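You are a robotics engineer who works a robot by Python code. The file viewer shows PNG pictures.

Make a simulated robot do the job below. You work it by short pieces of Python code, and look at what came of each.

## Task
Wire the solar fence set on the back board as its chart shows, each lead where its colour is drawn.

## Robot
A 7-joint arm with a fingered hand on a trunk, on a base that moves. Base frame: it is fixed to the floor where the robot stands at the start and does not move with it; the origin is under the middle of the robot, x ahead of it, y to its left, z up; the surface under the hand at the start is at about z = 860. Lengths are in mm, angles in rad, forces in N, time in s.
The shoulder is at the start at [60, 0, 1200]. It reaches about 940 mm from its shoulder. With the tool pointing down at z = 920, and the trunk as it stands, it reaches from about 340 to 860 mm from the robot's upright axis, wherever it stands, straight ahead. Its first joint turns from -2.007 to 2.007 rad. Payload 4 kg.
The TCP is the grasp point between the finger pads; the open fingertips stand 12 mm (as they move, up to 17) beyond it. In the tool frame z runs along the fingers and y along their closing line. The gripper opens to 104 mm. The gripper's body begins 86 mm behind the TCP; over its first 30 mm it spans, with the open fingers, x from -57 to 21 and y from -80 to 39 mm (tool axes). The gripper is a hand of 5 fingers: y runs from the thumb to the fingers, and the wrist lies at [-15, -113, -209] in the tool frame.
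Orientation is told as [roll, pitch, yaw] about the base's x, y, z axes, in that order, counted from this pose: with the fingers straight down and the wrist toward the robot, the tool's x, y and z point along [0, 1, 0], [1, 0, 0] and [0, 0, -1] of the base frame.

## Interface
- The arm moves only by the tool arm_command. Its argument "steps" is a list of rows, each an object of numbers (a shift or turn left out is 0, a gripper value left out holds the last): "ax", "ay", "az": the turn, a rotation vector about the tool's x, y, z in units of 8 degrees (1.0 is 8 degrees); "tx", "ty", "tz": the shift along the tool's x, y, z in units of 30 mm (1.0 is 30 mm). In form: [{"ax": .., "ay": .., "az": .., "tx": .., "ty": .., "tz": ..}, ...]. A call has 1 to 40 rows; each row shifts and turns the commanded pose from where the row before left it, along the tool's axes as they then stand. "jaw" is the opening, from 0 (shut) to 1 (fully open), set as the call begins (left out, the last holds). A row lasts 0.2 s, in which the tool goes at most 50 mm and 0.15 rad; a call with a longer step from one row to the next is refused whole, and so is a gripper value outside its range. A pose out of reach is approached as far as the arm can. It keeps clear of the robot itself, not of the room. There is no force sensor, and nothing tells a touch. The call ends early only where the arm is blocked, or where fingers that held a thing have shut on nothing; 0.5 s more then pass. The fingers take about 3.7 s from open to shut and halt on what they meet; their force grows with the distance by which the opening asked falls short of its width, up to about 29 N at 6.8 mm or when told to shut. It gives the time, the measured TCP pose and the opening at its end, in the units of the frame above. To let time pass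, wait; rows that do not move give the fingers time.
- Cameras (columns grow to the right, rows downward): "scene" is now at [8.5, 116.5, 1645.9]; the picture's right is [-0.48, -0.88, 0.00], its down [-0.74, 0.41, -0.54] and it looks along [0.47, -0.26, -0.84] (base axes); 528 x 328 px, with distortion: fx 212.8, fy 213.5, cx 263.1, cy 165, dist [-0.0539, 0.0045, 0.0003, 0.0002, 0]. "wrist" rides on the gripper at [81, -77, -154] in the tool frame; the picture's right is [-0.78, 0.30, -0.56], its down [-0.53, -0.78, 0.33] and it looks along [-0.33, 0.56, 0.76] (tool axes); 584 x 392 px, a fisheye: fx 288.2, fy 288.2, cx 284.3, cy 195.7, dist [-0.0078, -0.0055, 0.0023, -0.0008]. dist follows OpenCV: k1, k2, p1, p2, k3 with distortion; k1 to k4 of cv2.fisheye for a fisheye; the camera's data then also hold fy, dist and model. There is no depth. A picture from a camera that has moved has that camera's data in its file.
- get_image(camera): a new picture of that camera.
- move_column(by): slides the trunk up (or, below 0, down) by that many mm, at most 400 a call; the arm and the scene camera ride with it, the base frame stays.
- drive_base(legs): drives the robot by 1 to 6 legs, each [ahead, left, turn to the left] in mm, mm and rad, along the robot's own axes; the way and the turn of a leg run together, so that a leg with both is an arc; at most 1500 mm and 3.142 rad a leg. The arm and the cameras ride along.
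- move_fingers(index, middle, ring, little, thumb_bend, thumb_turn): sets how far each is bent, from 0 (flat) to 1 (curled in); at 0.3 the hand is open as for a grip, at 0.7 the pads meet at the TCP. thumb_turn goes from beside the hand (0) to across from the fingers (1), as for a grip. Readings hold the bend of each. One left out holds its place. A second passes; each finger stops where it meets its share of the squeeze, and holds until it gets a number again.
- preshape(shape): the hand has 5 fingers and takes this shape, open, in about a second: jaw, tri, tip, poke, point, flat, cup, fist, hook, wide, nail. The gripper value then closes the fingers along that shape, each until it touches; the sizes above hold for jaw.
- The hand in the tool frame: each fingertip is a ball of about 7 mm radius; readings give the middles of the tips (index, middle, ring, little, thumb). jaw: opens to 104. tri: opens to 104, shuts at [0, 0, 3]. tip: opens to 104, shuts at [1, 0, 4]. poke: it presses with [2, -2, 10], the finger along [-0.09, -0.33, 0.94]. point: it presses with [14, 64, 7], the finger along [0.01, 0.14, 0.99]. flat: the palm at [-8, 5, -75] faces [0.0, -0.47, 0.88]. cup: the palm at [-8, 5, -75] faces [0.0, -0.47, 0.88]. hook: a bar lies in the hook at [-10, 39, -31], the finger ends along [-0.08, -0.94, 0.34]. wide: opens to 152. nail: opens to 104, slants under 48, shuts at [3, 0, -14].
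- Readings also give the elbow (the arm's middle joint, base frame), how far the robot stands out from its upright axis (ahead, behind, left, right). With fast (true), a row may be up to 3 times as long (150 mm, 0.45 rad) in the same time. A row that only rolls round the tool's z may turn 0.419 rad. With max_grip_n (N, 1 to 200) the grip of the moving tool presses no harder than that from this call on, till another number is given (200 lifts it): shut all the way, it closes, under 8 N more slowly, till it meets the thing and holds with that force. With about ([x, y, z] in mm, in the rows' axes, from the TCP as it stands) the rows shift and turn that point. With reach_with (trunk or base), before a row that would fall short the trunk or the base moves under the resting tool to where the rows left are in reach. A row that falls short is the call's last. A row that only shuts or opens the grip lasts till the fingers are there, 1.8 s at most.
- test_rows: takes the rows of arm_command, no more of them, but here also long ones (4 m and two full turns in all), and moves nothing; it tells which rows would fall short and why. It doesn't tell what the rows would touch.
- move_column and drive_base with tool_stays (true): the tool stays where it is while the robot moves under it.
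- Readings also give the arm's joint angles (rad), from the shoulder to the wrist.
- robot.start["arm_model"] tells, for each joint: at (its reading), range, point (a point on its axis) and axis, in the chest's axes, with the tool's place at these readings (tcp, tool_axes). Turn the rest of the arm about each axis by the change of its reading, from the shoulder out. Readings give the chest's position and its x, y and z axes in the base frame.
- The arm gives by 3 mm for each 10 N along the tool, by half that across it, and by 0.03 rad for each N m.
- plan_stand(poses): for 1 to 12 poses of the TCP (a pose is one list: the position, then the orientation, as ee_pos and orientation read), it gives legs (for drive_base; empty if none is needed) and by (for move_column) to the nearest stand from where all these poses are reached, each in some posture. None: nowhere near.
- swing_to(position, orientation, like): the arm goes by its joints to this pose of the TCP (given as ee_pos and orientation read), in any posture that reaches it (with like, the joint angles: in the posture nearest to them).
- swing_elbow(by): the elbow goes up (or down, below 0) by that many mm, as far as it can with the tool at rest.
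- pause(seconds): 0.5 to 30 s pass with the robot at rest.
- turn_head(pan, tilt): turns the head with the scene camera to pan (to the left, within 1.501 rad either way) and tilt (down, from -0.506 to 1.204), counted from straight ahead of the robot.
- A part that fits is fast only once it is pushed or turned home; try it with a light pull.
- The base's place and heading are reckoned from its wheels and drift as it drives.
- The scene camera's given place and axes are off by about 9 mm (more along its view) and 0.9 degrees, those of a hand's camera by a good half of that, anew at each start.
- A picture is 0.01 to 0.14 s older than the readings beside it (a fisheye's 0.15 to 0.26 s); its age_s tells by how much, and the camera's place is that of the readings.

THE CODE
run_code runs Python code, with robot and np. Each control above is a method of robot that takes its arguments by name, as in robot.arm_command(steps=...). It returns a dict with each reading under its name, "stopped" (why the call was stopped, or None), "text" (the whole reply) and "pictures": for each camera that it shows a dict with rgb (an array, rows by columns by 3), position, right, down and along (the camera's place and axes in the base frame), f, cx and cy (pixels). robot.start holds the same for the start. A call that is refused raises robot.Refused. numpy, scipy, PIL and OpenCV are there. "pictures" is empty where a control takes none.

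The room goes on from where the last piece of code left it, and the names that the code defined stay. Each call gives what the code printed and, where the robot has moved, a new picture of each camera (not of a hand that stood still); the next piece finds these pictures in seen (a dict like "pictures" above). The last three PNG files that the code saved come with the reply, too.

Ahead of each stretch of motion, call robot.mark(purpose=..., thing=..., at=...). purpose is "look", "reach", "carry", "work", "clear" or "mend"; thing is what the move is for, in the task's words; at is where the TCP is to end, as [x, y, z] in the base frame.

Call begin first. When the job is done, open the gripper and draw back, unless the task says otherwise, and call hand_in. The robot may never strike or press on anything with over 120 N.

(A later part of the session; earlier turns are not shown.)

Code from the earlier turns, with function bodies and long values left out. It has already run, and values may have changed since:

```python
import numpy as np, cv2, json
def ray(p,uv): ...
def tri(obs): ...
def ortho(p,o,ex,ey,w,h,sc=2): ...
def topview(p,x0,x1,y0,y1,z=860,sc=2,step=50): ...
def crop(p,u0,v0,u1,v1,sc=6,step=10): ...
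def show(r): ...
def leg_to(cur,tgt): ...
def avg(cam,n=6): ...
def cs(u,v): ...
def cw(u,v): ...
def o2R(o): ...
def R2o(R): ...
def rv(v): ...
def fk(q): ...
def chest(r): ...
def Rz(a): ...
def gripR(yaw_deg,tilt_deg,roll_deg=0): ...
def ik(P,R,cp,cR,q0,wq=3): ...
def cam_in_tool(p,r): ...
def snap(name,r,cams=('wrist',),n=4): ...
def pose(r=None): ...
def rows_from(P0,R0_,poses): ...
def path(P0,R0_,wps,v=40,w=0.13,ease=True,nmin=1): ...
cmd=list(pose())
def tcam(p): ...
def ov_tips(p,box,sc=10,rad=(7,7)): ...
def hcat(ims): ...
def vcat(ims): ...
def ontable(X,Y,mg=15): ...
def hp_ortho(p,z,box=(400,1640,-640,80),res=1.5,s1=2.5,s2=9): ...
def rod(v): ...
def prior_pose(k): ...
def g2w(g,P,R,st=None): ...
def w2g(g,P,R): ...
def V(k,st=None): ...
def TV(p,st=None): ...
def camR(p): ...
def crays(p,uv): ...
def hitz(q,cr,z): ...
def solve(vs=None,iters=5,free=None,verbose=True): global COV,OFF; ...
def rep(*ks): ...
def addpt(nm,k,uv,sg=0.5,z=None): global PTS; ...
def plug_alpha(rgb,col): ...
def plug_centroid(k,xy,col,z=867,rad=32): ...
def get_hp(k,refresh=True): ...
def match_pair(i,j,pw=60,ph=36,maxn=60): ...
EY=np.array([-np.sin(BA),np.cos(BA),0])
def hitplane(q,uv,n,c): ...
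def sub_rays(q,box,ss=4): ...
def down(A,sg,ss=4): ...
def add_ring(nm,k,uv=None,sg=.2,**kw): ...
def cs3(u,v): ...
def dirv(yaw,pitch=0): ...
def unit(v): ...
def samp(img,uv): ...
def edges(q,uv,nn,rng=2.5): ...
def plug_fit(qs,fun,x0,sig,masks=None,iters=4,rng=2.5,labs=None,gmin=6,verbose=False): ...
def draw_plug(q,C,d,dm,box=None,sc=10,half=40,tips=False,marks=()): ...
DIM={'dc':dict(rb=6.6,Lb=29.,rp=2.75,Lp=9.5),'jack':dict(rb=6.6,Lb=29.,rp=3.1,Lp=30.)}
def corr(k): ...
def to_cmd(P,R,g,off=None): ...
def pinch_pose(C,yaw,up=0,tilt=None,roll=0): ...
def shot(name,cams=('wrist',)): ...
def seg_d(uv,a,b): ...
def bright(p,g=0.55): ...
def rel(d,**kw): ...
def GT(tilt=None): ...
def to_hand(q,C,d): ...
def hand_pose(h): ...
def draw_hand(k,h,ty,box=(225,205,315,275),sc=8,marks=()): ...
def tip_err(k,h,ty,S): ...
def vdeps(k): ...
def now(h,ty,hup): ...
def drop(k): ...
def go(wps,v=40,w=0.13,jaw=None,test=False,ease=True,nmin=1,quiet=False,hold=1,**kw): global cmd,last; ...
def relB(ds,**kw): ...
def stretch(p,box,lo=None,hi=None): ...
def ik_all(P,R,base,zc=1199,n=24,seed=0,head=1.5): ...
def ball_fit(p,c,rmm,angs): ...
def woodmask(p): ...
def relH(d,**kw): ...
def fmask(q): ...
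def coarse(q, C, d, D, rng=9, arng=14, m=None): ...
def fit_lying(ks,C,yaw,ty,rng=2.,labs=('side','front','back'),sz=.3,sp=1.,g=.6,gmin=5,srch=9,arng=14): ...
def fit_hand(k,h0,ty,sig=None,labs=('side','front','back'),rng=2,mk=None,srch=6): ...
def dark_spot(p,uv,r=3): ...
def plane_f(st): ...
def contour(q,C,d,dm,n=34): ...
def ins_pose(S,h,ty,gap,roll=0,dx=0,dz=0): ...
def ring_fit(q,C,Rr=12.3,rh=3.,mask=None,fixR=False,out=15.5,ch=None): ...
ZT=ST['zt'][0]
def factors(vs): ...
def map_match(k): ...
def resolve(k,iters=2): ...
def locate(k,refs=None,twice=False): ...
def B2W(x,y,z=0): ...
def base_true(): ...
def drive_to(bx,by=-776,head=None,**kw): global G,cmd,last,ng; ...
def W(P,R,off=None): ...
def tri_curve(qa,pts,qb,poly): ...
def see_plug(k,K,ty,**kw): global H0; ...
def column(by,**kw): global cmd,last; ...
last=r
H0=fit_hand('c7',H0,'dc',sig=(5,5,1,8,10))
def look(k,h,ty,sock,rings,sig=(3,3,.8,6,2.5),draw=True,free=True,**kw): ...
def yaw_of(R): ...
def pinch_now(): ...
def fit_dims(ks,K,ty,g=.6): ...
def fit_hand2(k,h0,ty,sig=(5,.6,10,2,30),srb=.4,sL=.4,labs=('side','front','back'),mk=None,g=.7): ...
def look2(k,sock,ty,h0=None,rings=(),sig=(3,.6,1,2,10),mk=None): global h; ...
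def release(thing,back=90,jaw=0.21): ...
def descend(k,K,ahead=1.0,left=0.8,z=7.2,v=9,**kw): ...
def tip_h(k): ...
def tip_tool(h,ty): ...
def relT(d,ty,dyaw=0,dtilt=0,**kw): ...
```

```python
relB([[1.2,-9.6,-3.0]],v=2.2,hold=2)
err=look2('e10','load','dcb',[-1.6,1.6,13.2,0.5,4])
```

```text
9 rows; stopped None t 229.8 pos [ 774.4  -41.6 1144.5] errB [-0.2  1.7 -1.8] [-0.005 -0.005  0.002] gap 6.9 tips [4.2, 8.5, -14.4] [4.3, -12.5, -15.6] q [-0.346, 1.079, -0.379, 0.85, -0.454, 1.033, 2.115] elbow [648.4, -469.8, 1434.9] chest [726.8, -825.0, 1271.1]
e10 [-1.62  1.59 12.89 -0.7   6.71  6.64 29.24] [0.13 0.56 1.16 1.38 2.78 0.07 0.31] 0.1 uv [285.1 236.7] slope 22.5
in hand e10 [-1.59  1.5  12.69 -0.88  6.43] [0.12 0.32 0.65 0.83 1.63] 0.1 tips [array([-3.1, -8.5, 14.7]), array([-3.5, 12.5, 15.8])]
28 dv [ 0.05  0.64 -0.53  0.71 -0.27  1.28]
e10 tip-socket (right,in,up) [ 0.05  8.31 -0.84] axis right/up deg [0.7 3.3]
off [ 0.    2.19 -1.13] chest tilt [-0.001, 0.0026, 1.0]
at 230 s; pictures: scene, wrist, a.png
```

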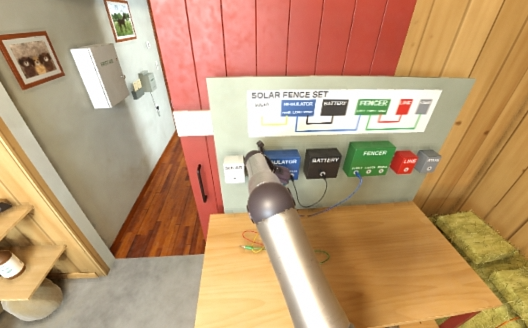

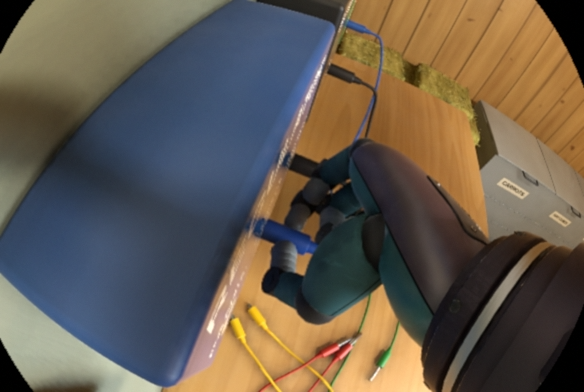

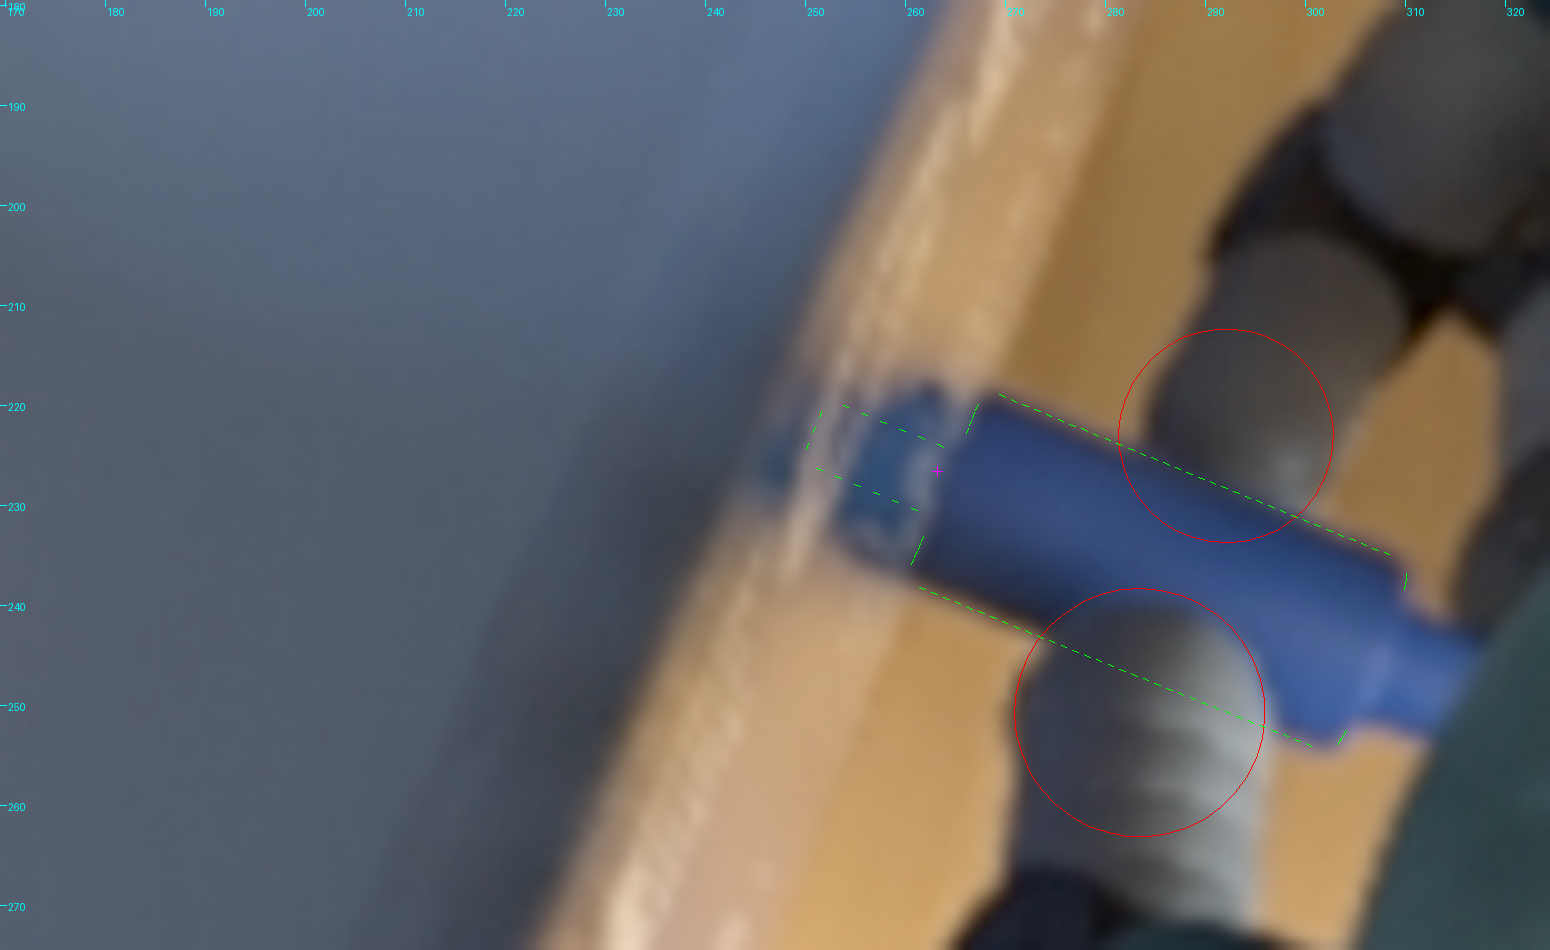

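```python
relB([[0.2,-1.3,0.3]],v=1.5,hold=2)
err=look2('e11','load','dcb',[-1.4,1.6,13.0,-0.5,5])
if err[1]>7.95:
    release('blue lead, second plug',back=100)
    shot('e12',('scene','wrist')); locate('e12')
    topview(V('e12'),520,1000,-360,30,z=864,sc=2.5).save('b.png')
```

```text
5 rows; stopped None t 230.9 pos [ 774.2  -41.9 1144.7] errB [-0.6  2.7 -1.9] [-0.005 -0.003  0.002] gap 6.7 tips [4.2, 8.5, -14.4] [4.6, -13.2, -14.8] q [-0.347, 1.073, -0.38, 0.859, -0.454, 1.03, 2.115] elbow [644.5, -473.8, 1440.1] chest [727.9, -823.7, 1271.7]
e11 [-1.45  1.6  12.62 -0.92  7.55  6.65 29.26] [0.13 0.55 1.16 1.3  2.66 0.07 0.3 ] 0.1 uv [284.8 236.8] slope 23.0
in hand e11 [-1.44  1.49 12.39 -0.83  7.72] [0.12 0.32 0.65 0.89 1.76] 0.1 tips [array([-3.1, -8.5, 14.7]), array([-2.9, 13.2, 15.2])]
29 dv [ 0.27  0.33 -0.53  0.98 -0.73  1.55]
e11 tip-socket (right,in,up) [ 0.1   7.86 -0.47] axis right/up deg [0.6 4.5]
off [-0.15  2.89 -1.26] chest tilt [-0.0009, 0.0036, 1.0]
at 231 s; pictures: scene, wrist, a.png
```

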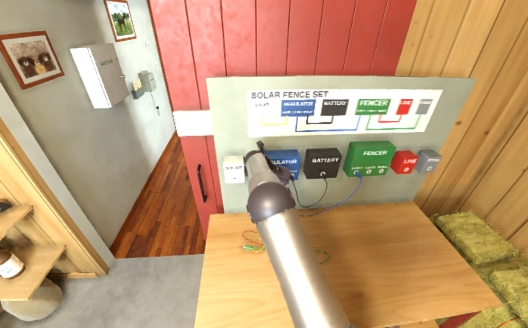

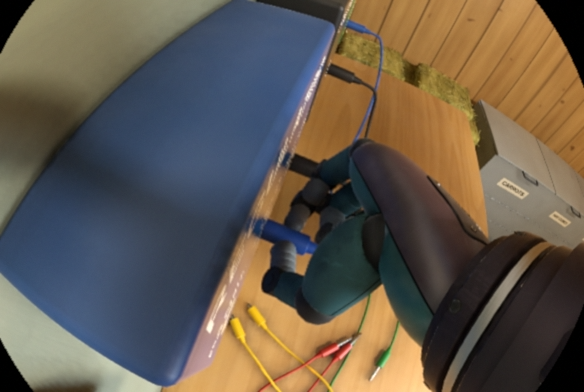

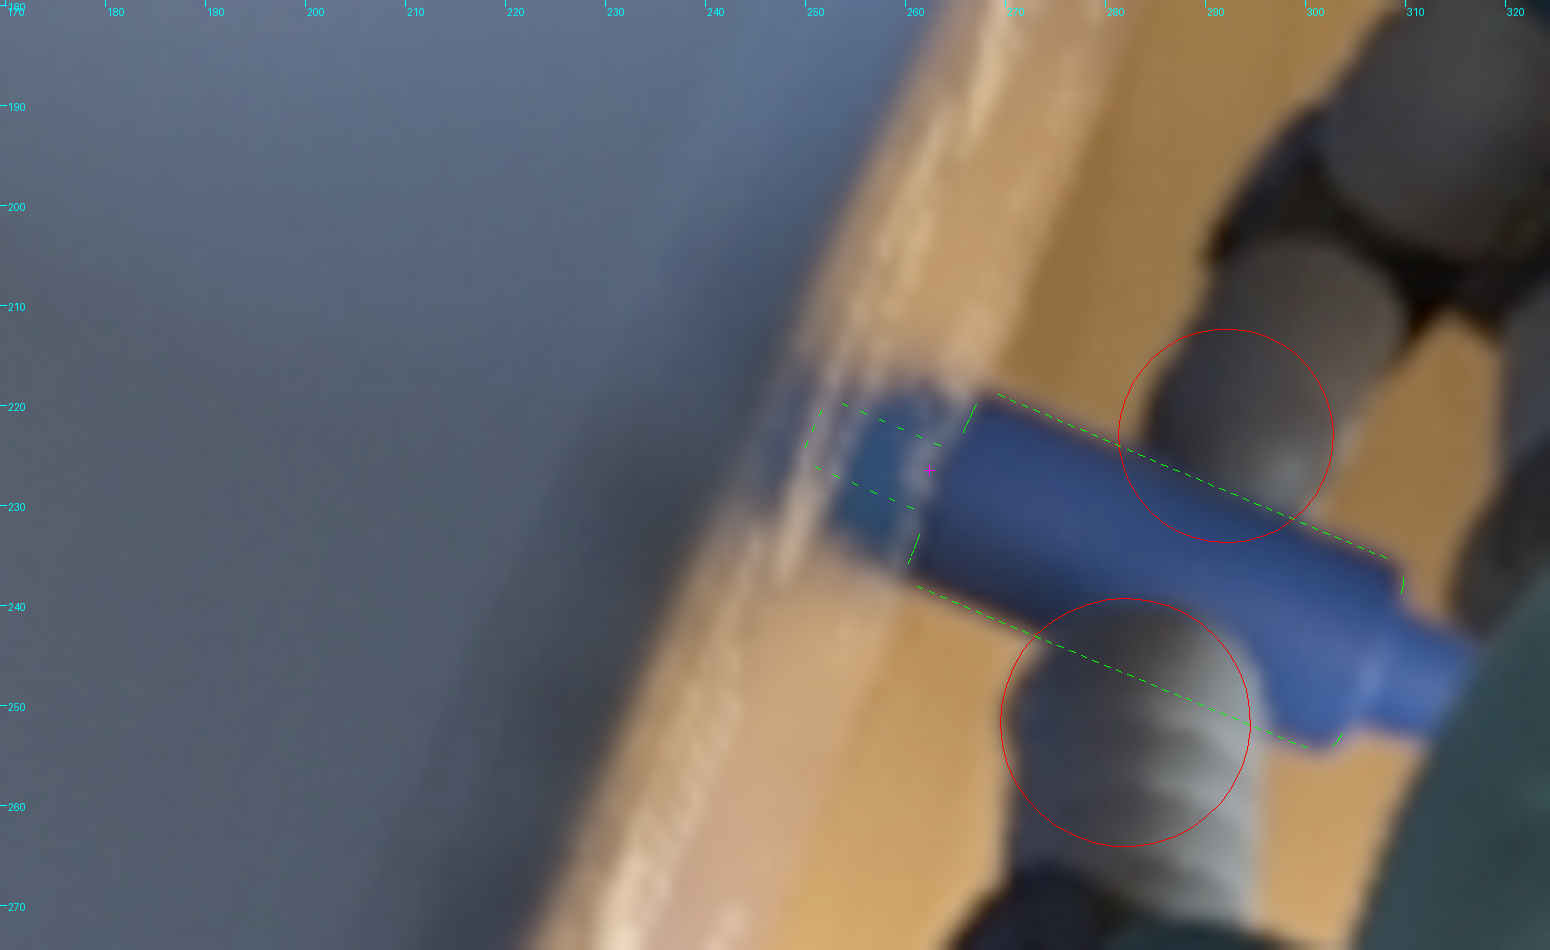

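```python
release('blue lead, second plug',back=100)
shot('e12',('scene','wrist')); locate('e12')
topview(V('e9'),560,900,-330,30,z=864,sc=3).save('b.png')
crop(V('e12'),90,100,330,280,sc=5).save('a.png')
```

```text
5 rows; stopped None t 233.8 pos [ 775.9  -44.2 1149.4] errB [ 1.2  1.1 -1.2] [-0.004 -0.005  0.001] gap 22.7 tips [1.5, 18.5, -14.3] [2.0, -18.7, -14.4] q [-0.349, 1.066, -0.382, 0.864, -0.454, 1.031, 2.115] elbow [646.4, -473.6, 1442.0] chest [726.7, -825.7, 1272.0]
9 rows; stopped None t 235.8 pos [ 767.6 -145.4 1172.8] errB [ 0.2 -0.5  0.2] [-0.003 -0.005  0.002] gap 22.7 tips [1.5, 18.5, -14.3] [2.0, -18.7, -14.4] q [-0.508, 0.771, -0.445, 1.375, -0.555, 0.88, 2.258] elbow [629.4, -548.1, 1521.1] chest [728.1, -826.9, 1272.7]
e12 37 dv [-0.06  1.31 -0.21  1.88  0.39  0.87] g [ 1.96  0.78 -0.57]
at 236 s; pictures: scene, wrist, b.png, a.png
```

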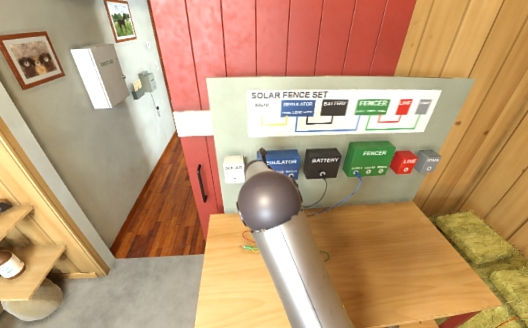

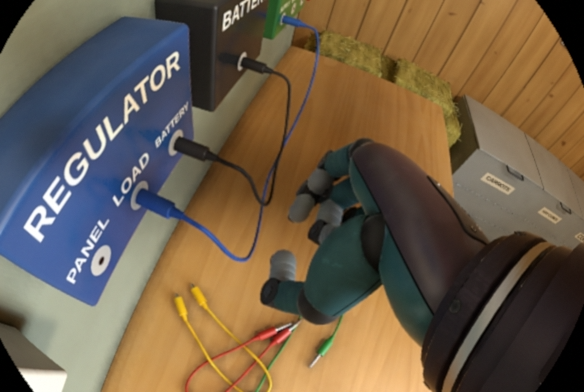

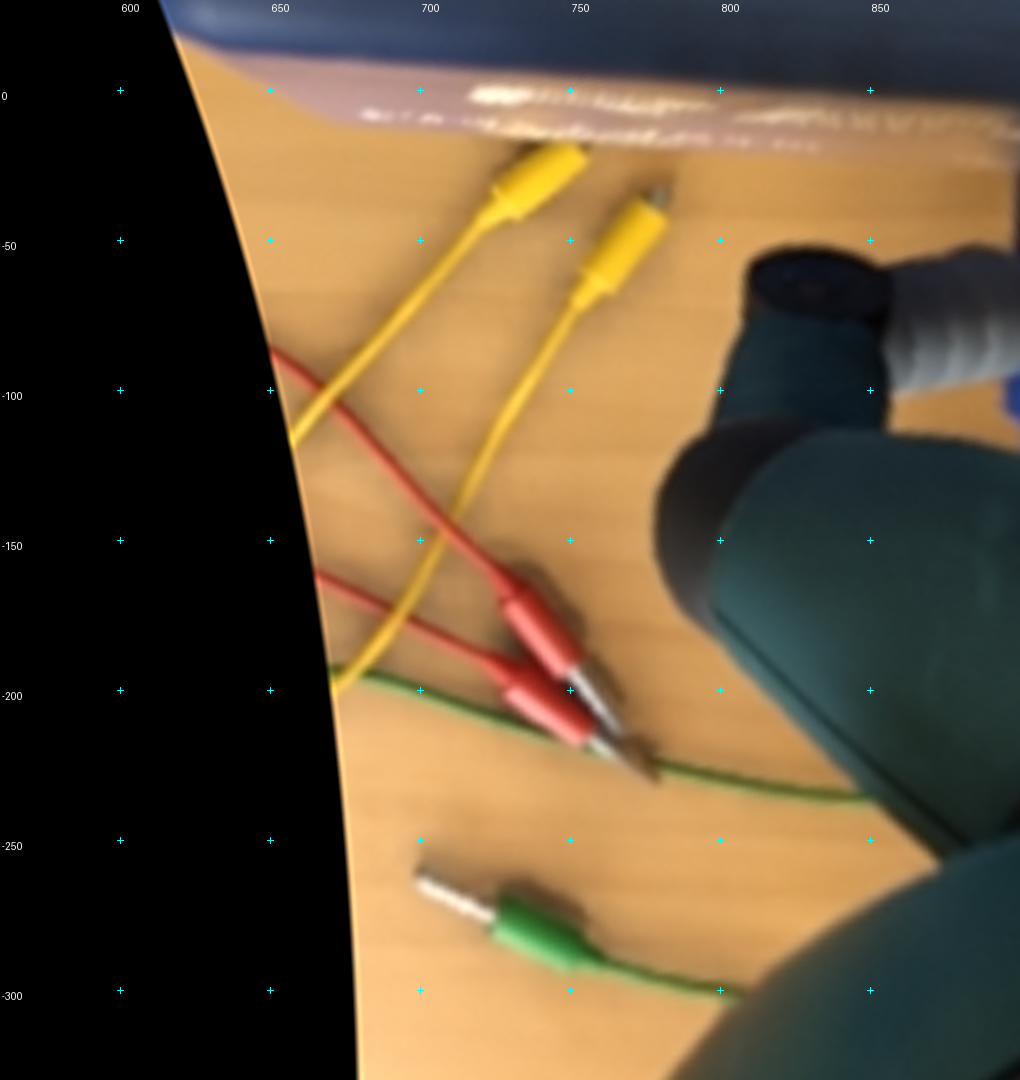

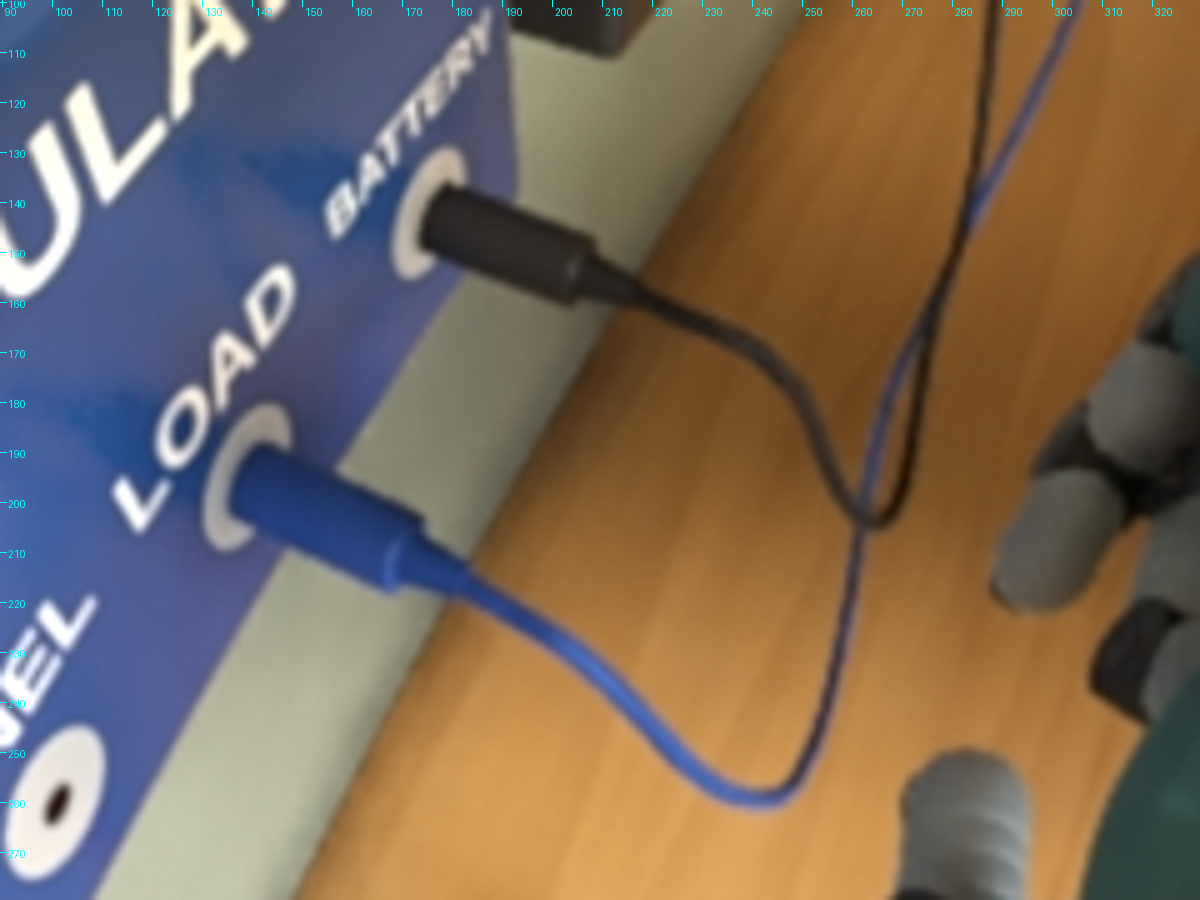

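```python
DIM['jack']=dict(rb=6.68,Lb=29.25,rp=3.1,Lp=30.0)
K=fit_lying(['e9','e12'],(740,-280),156,'jack',sz=.01,sp=.1)
C=np.r_[K[:2],ZT+7.3]
wps=[W(*pinch_pose([760,-240,1150],105)),W(*pinch_pose([745,-285,1010],142)),W(*pinch_pose(C,K[3],up=50)),W(*pinch_pose(C,K[3],up=20))]
t=go(wps+[W(*pinch_pose(C,K[3],up=-3))],test=True)
if 'every row' in t['text']:
    robot.mark(purpose='reach',thing='green lead, first plug',at=[float(v) for v in W(*pinch_pose(C,K[3]))[0]])
    go(wps,hold=2,max_grip_n=200)
    shot('f0',('scene','wrist')); locate('f0'); K=see_plug('f0',K,'jack')
    topview(V('f0'),540,860,-330,20,z=864,sc=3).save('b.png')
```

```text
plug [ 741.52 -274.07  866.45  153.71   -0.  ] [0.22 0.14 0.01 0.65 0.1 ] 0.49
14 every row is in reach

15 rows; stopped None t 238.9 pos [ 734.6 -272.4  873.3] errB [-0.1  0.2 -0.7] [-0.004  0.002 -0.002] gap 22.7 tips [1.5, 18.5, -14.3] [2.0, -18.7, -14.4] q [-0.789, 1.653, -0.923, 1.888, -0.325, -1.058, 1.972] elbow [503.2, -503.6, 1243.0] chest [727.3, -825.8, 1271.1]
f0 26 dv [-1.02  0.65  0.63  1.44  1.41  2.88] g [ 1.97  0.83 -0.37]
plug [ 739.16 -277.82  866.45  154.29   -0.  ] [0.16 0.09 0.01 0.44 0.1 ] 0.43
plug-pinch (fwd,left,up) [ -0.4   3.6 -21.6] yaw 0.5 tip heights [27.8 28.3] chest [-0.0012, 0.0017, 1.0]
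at 239 s; pictures: scene, wrist, a.png, b.png
```

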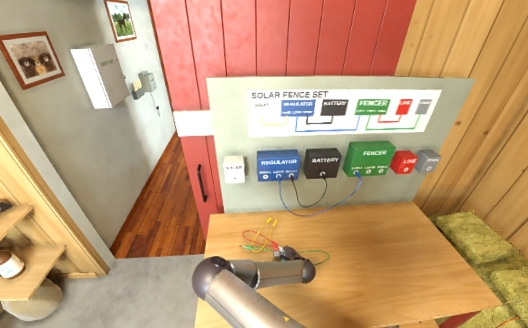

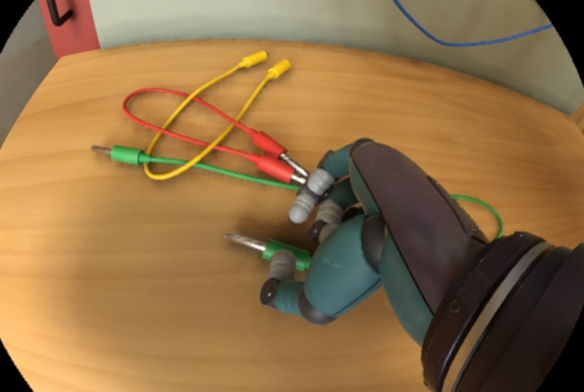

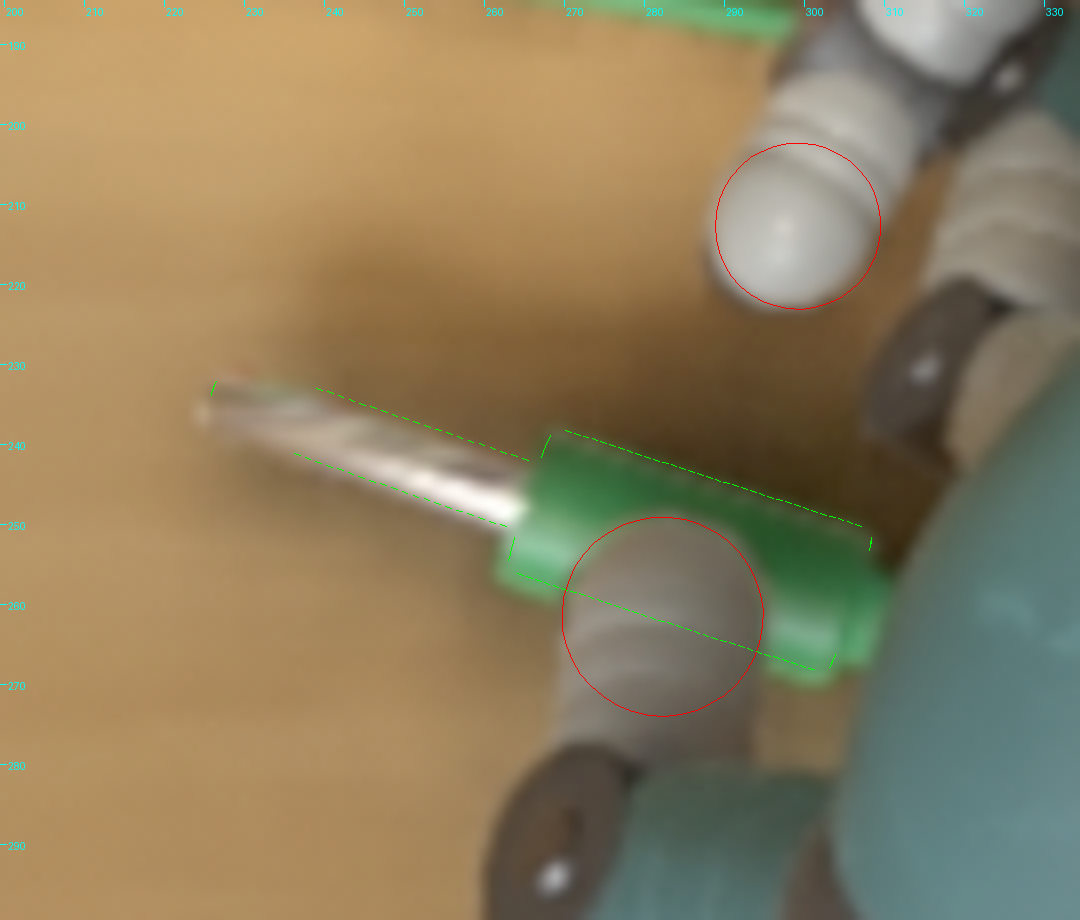

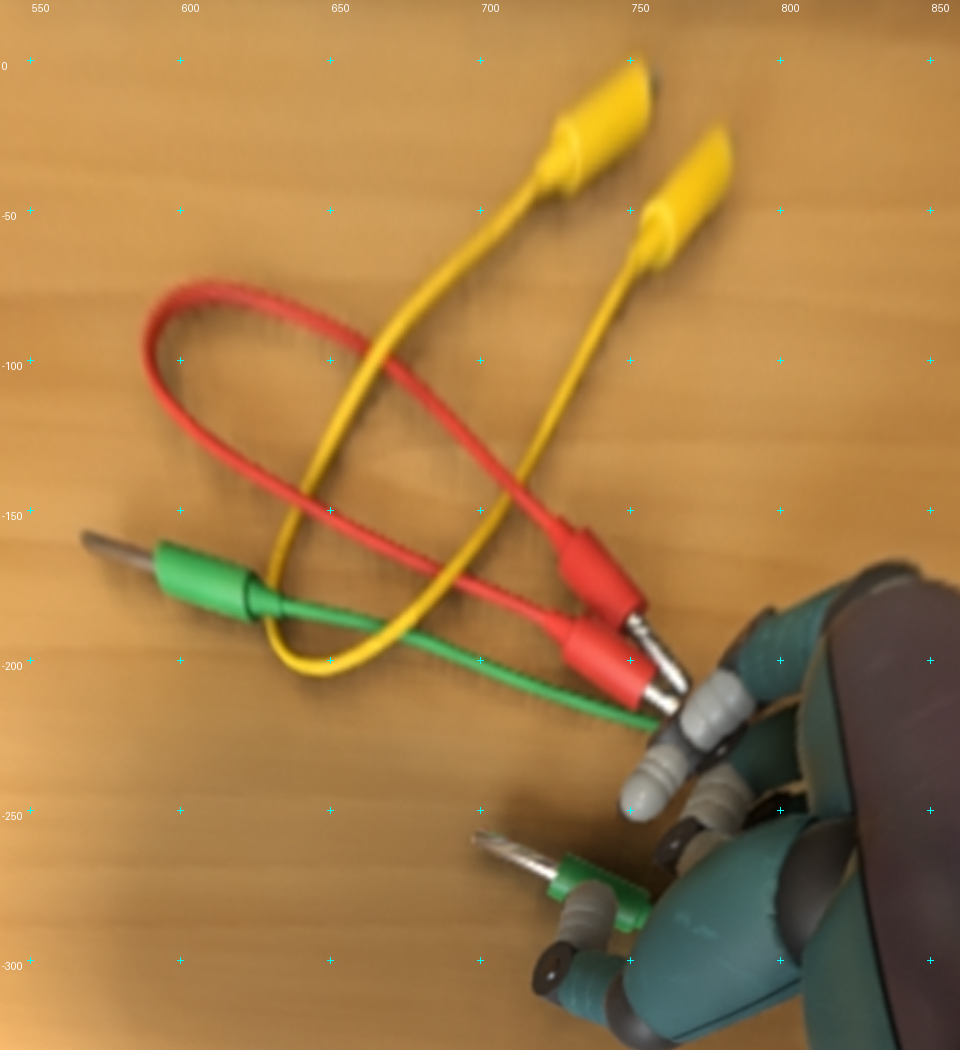

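```python
KEY='green'
def keyed(rgb,key):
    f=rgb.astype(np.float32); R_,G_,B_=f[...,0],f[...,1],f[...,2]
    m=(G_/(R_+1)>.55)&(G_/(R_+1)<.85)&(B_/(G_+1)>.35)&(B_/(G_+1)<.75)&(R_>60)&(R_<250)
    gr=np.median(G_[m]/R_[m]); bg=np.median(B_[m]/G_[m])
    k={'green':G_-gr*R_,'red':R_*gr-G_,'yellow':G_*bg-B_,'blue':B_-bg*G_}[key]
    return np.repeat(np.clip(80+1.6*k,0,255)[...,None],3,2).astype(np.float32)
_edges0=edges; _coarse0=coarse
def bright(p,g=0.55):
    q=dict(p); q['rgb']=(255*(p['rgb']/255.)**g).astype(np.uint8); q.pop('key',None)
    if KEY: q['key']=keyed(p['rgb'],KEY)
    return q
def edges(q,uv,nn,rng=2.5): return _edges0(dict(q,rgb=q['key']) if 'key' in q else q,uv,nn,rng)
def coarse(q,*a,**k): return _coarse0(dict(q,rgb=q['key']) if 'key' in q else q,*a,**k)
K=see_plug('f0',K,'jack'); fit_dims(['f0'],K,'jack')
q=bright(V('f0')); crop(dict(q,rgb=q['key'].astype(np.uint8)),200,185,335,300,sc=6).save('b.png')
KG1=fit_lying(['f0'],(608,-175),163,'jack',sz=.01,sp=.1); fit_dims(['f0'],KG1,'jack')
```

```text
plug [ 738.9  -278.12  866.45  154.27   -0.  ] [0.13 0.08 0.01 0.41 0.1 ] 0.48
plug-pinch (fwd,left,up) [ -0.3   4.  -21.6] yaw 0.5 tip heights [27.8 28.3] chest [-0.0012, 0.0017, 1.0]
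['f0'] [ 738.63 -278.78  154.16    7.12   29.89] [0.08 0.07 0.29 0.05 0.17] 0.13
plug [ 610.99 -176.67  866.45  162.12   -0.02] [0.21 0.1  0.01 0.53 0.1 ] 0.37
['f0'] [ 610.4  -176.49  162.29    6.42   27.88] [0.15 0.09 0.44 0.05 0.33] 0.17
at 239 s; pictures: a.png, b.png
```

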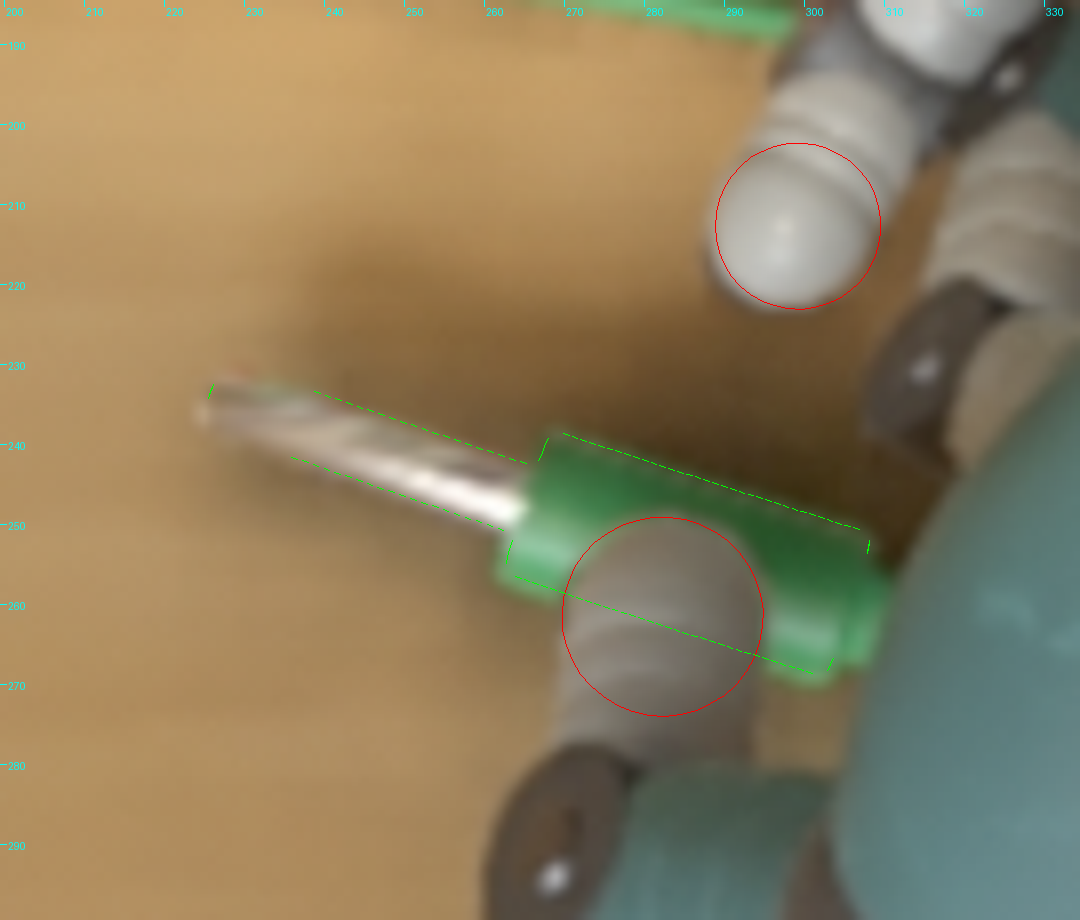

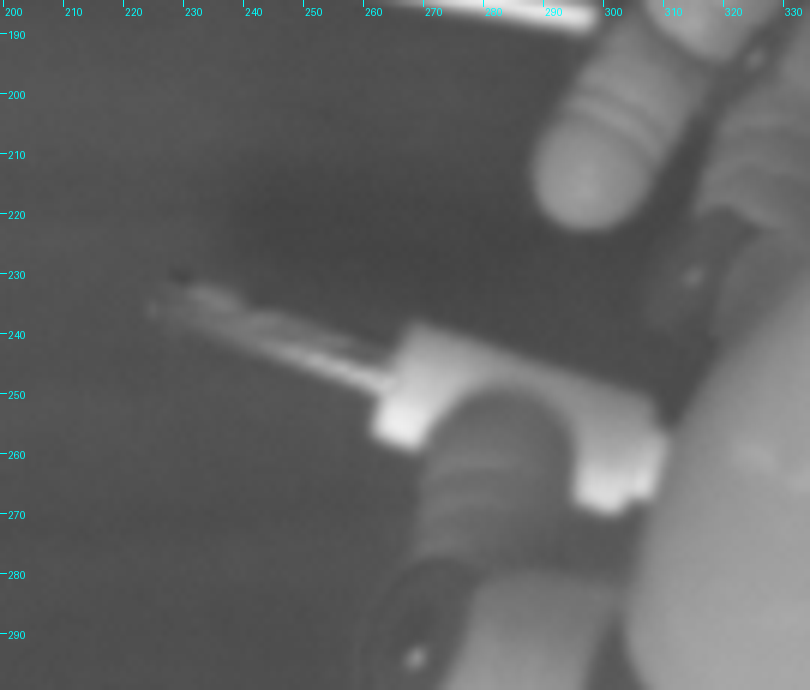

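```python
DIM['jack']=dict(rb=7.0,Lb=29.7,rp=2.9,Lp=31.0)
K=see_plug('f0',K,'jack')
descend('f0',K,ahead=0.5,left=0.6)
shot('f1'); locate('f1'); K=see_plug('f1',K,'jack'); print(tip_h('f1')); fit_dims(['f1'],K,'jack')
```

```text
plug [ 738.81 -278.47  866.45  154.16   -0.  ] [0.09 0.06 0.01 0.34 0.1 ] 0.22
plug-pinch (fwd,left,up) [ -0.3   4.3 -21.6] yaw 0.4 tip heights [27.8 28.3] chest [-0.0012, 0.0017, 1.0]
7 rows; stopped None t 240.6 pos [ 736.2 -276.8  854.2] errB [1.8 0.1 1.5] [-0.002  0.005 -0.002] gap 22.4 tips [2.9, 18.3, -13.5] [2.8, -19.1, -14.8] q [-0.775, 1.695, -0.894, 1.859, -0.271, -1.065, 1.932] elbow [508.0, -504.1, 1229.0] chest [727.3, -826.3, 1271.2]
f1 26 dv [-0.45  0.06 -0.43  0.24 -0.9   0.74] g [ 1.94  0.83 -0.33]
plug [ 738.6  -278.65  866.45  154.13   -0.  ] [0.09 0.06 0.01 0.31 0.1 ] 0.23
plug-pinch (fwd,left,up) [ 1.4  1.3 -1.2] yaw -0.1 tip heights [7.2 8.2] chest [-0.0012, 0.0013, 1.0]
7.778516042186311
['f1'] [ 738.59 -278.84  154.1     6.94   29.89] [0.09 0.06 0.3  0.04 0.19] 0.22
at 241 s; pictures: scene, wrist, a.png
```

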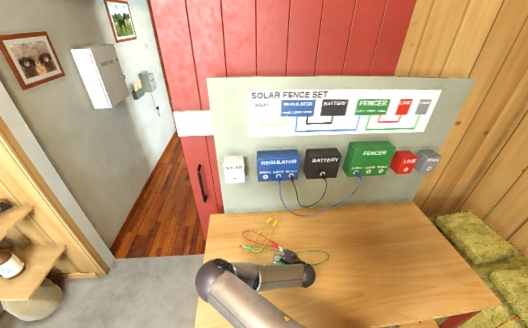

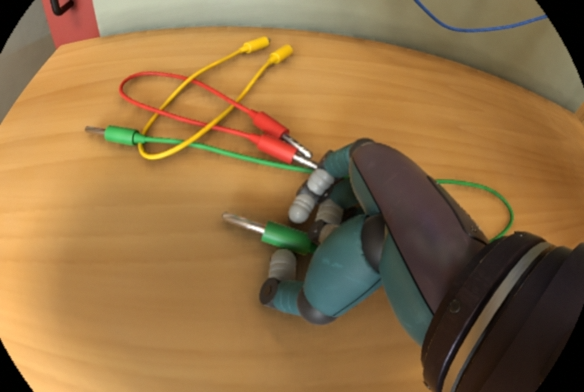

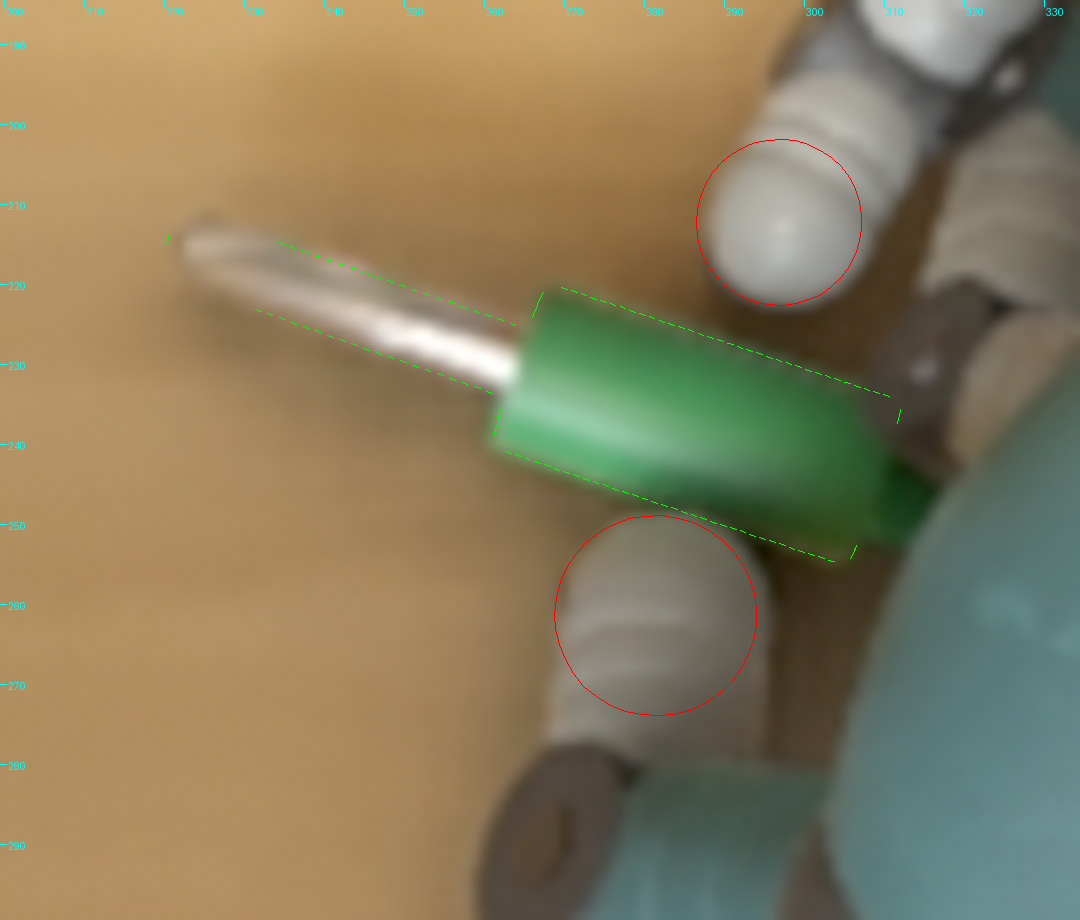

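```python
DIM['jack']=dict(rb=6.9,Lb=29.7,rp=3.0,Lp=30.1)
relH([0,0.2,-0.6],jaw=0.0,max_grip_n=200,hold=4)
shot('f2'); locate('f2'); K=see_plug('f2',K,'jack'); print(tip_h('f2'))
h=fit_hand2('f2',H0,'jack')[:5]
if 5<last['finger_gap']<11:
    robot.mark(purpose='carry',thing='green lead, first plug, out of the tangle',at=[1280.,-550.,1000.])
    relH([0,0,22],v=5,hold=1)
    shot('f3'); h=fit_hand2('f3',[h[0],h[1],h[2],1,1],'jack')[:5]; draw_hand('f3',h,'jack',box=(205,185,335,290)).save('a.png')
```

```text
5 rows; stopped None t 242.8 pos [ 735.1 -277.2  853.2] errB [ 0.8 -0.1  1.1] [ 0.     0.004 -0.002] gap 7.7 tips [3.7, 9.2, -13.8] [3.2, -12.1, -15.9] q [-0.775, 1.696, -0.892, 1.859, -0.267, -1.065, 1.93] elbow [507.9, -505.7, 1227.6] chest [727.6, -826.3, 1271.3]
f2 24 dv [-0.17  0.17 -0.87 -0.16 -0.49  0.38] g [ 1.93  0.84 -0.31]
plug [ 738.8  -278.16  866.45  154.53    0.  ] [0.11 0.09 0.01 0.39 0.1 ] 0.31
plug-pinch (fwd,left,up) [ 1.6 -0.6 -1.5] yaw 0.4 tip heights [7.2 8.7] chest [-0.0012, 0.0012, 1.0]
7.111486554924795
f2 [-2.3   0.79 13.17  0.44  0.22  6.92 29.65] [0.28 0.55 1.13 1.74 3.47 0.08 0.28] 0.32 uv [286.6 235.8] slope 18.6
7 rows; stopped None t 244.4 pos [ 736.2 -278.   873.4] errB [ 2.  -0.8 -0.7] [-0.003  0.001 -0.003] gap 6.8 tips [5.1, 9.8, -13.7] [2.2, -13.3, -14.8] q [-0.789, 1.658, -0.92, 1.899, -0.309, -1.075, 1.951] elbow [501.6, -503.5, 1242.6] chest [727.2, -825.7, 1272.6]
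f3 [-2.3   0.99 12.11  5.03 -3.07  6.71 30.04] [0.4  0.61 1.27 2.98 5.87 0.09 0.37] 0.3 uv [286.3 236.7] slope 13.1
at 244 s; pictures: scene, wrist, a.png
```

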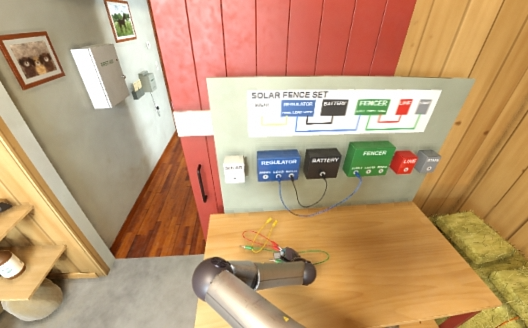

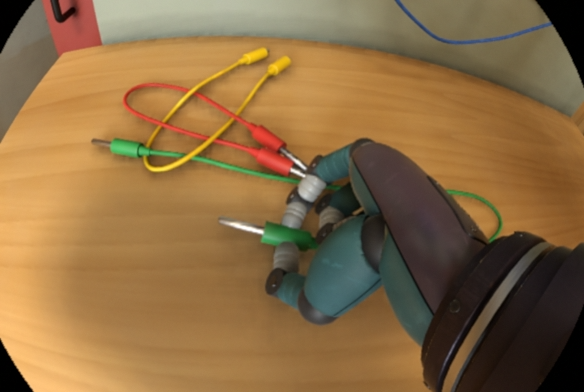

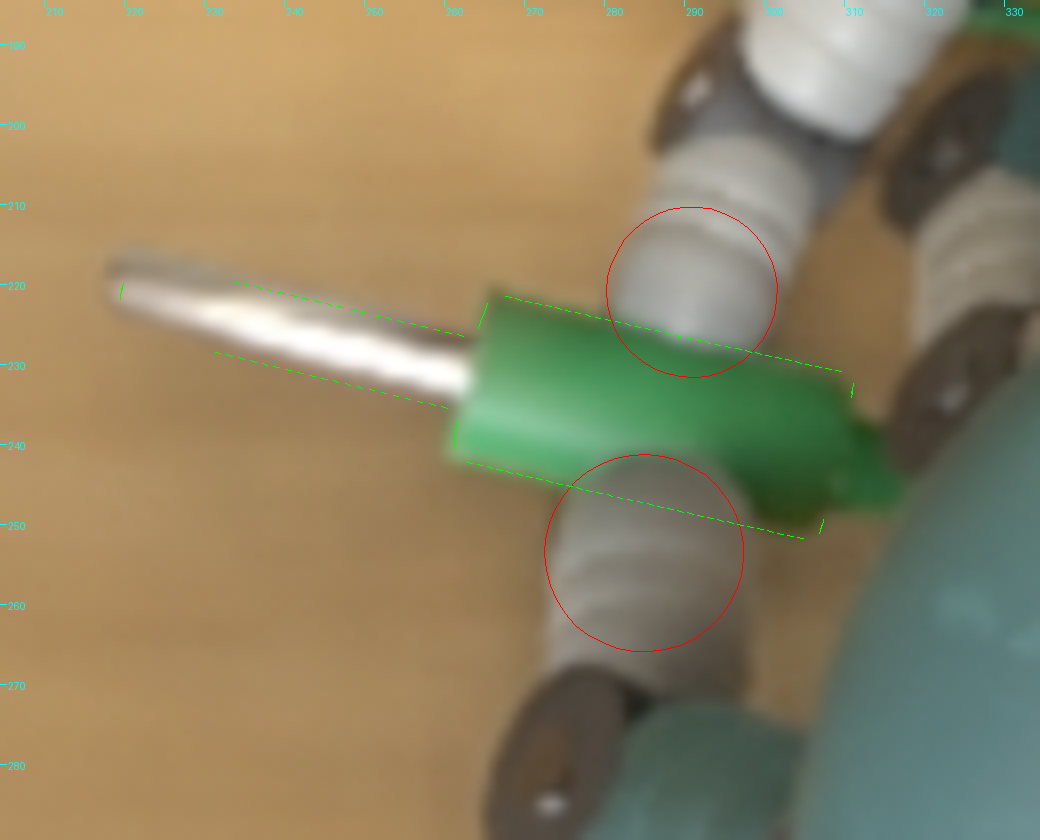

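```python
wps=[W(*pinch_pose([765,-315,980],140)),W(*pinch_pose([920,-390,1030],95)),W(*pinch_pose([1100,-455,1010],55)),W(*pinch_pose([1210,-510,1000],40))]
t=go(wps+[W(*pinch_pose([1380,-560,1000],35))],test=True,v=28)
if 'every row' in t['text']:
    go(wps,v=28,hold=2)
    shot('f4',('scene','wrist')); h=fit_hand2('f4',[h[0],h[1],h[2],1,5],'jack')[:5]
    topview(V('f4s'),500,1100,-450,50,z=864,sc=2).save('a.png')
```

```text
31 every row is in reach

26 rows; stopped None t 250.3 pos [1213.2 -506.5  988.5] errB [1.3 1.1 1.8] [-0.    -0.004 -0.001] gap 7.2 tips [5.1, 9.8, -13.7] [4.1, -12.5, -16.1] q [0.19, 1.138, -0.782, 1.798, -0.567, 0.127, 2.601] elbow [813.2, -463.6, 1416.7] chest [728.5, -826.2, 1271.9]
f4 [-0.8   0.56 11.26  1.37  5.15  5.96 28.09] [0.24 0.81 1.68 1.93 3.74 0.09 0.42] 0.45 uv [284.1 236. ] slope 20.0
at 250 s; pictures: scene, wrist, a.png
```

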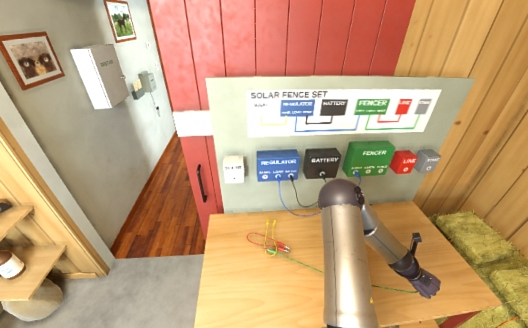

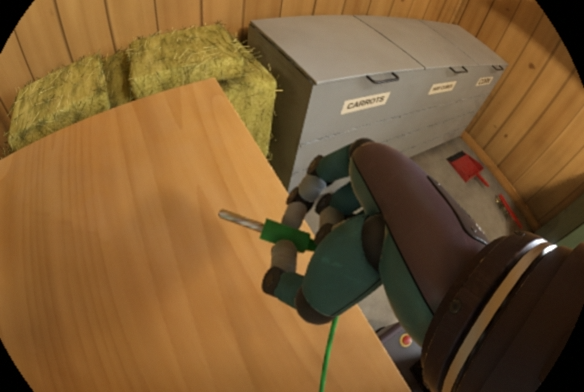

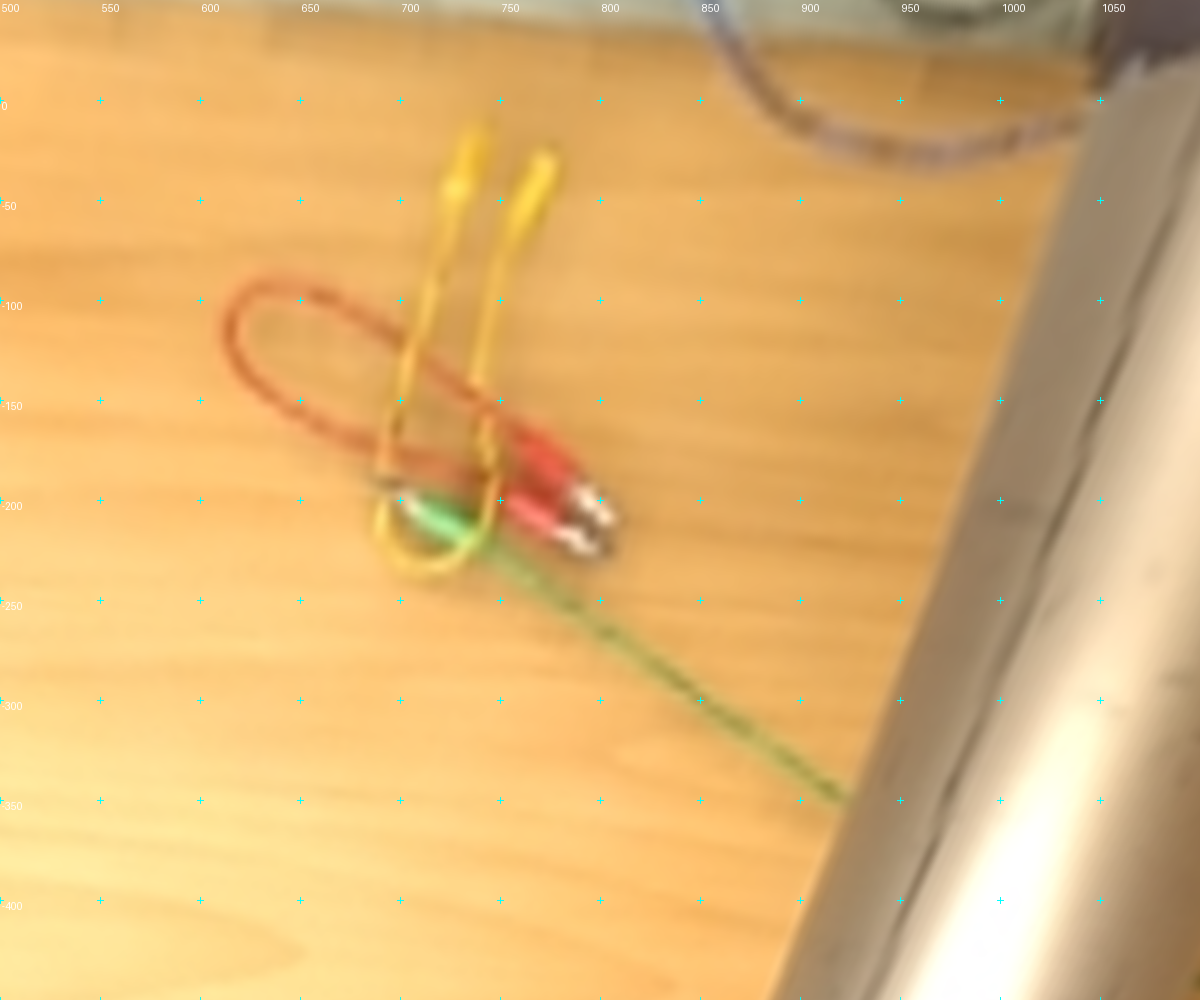

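```python
wps=[W(*pinch_pose([1315,-590,1000],36))]
t=go(wps,test=True,v=18)
if 'every row' in t['text']:
    go(wps,v=18,hold=2)
    shot('f5',('scene','wrist'))
    topview(V('f5s'),500,1100,-450,50,z=864,sc=2).save('a.png')
```

```text
10 every row is in reach

11 rows; stopped None t 253.3 pos [1318.3 -588.7  986.3] errB [ 1.3 -0.9 -0.4] [-0.004  0.004  0.005] gap 7.3 tips [4.0, 9.9, -13.8] [5.0, -13.0, -14.5] q [0.562, 1.15, -0.698, 1.604, -0.592, 0.117, 2.417] elbow [920.9, -511.6, 1417.7] chest [729.3, -825.8, 1272.1]
at 253 s; pictures: scene, wrist, a.png
```

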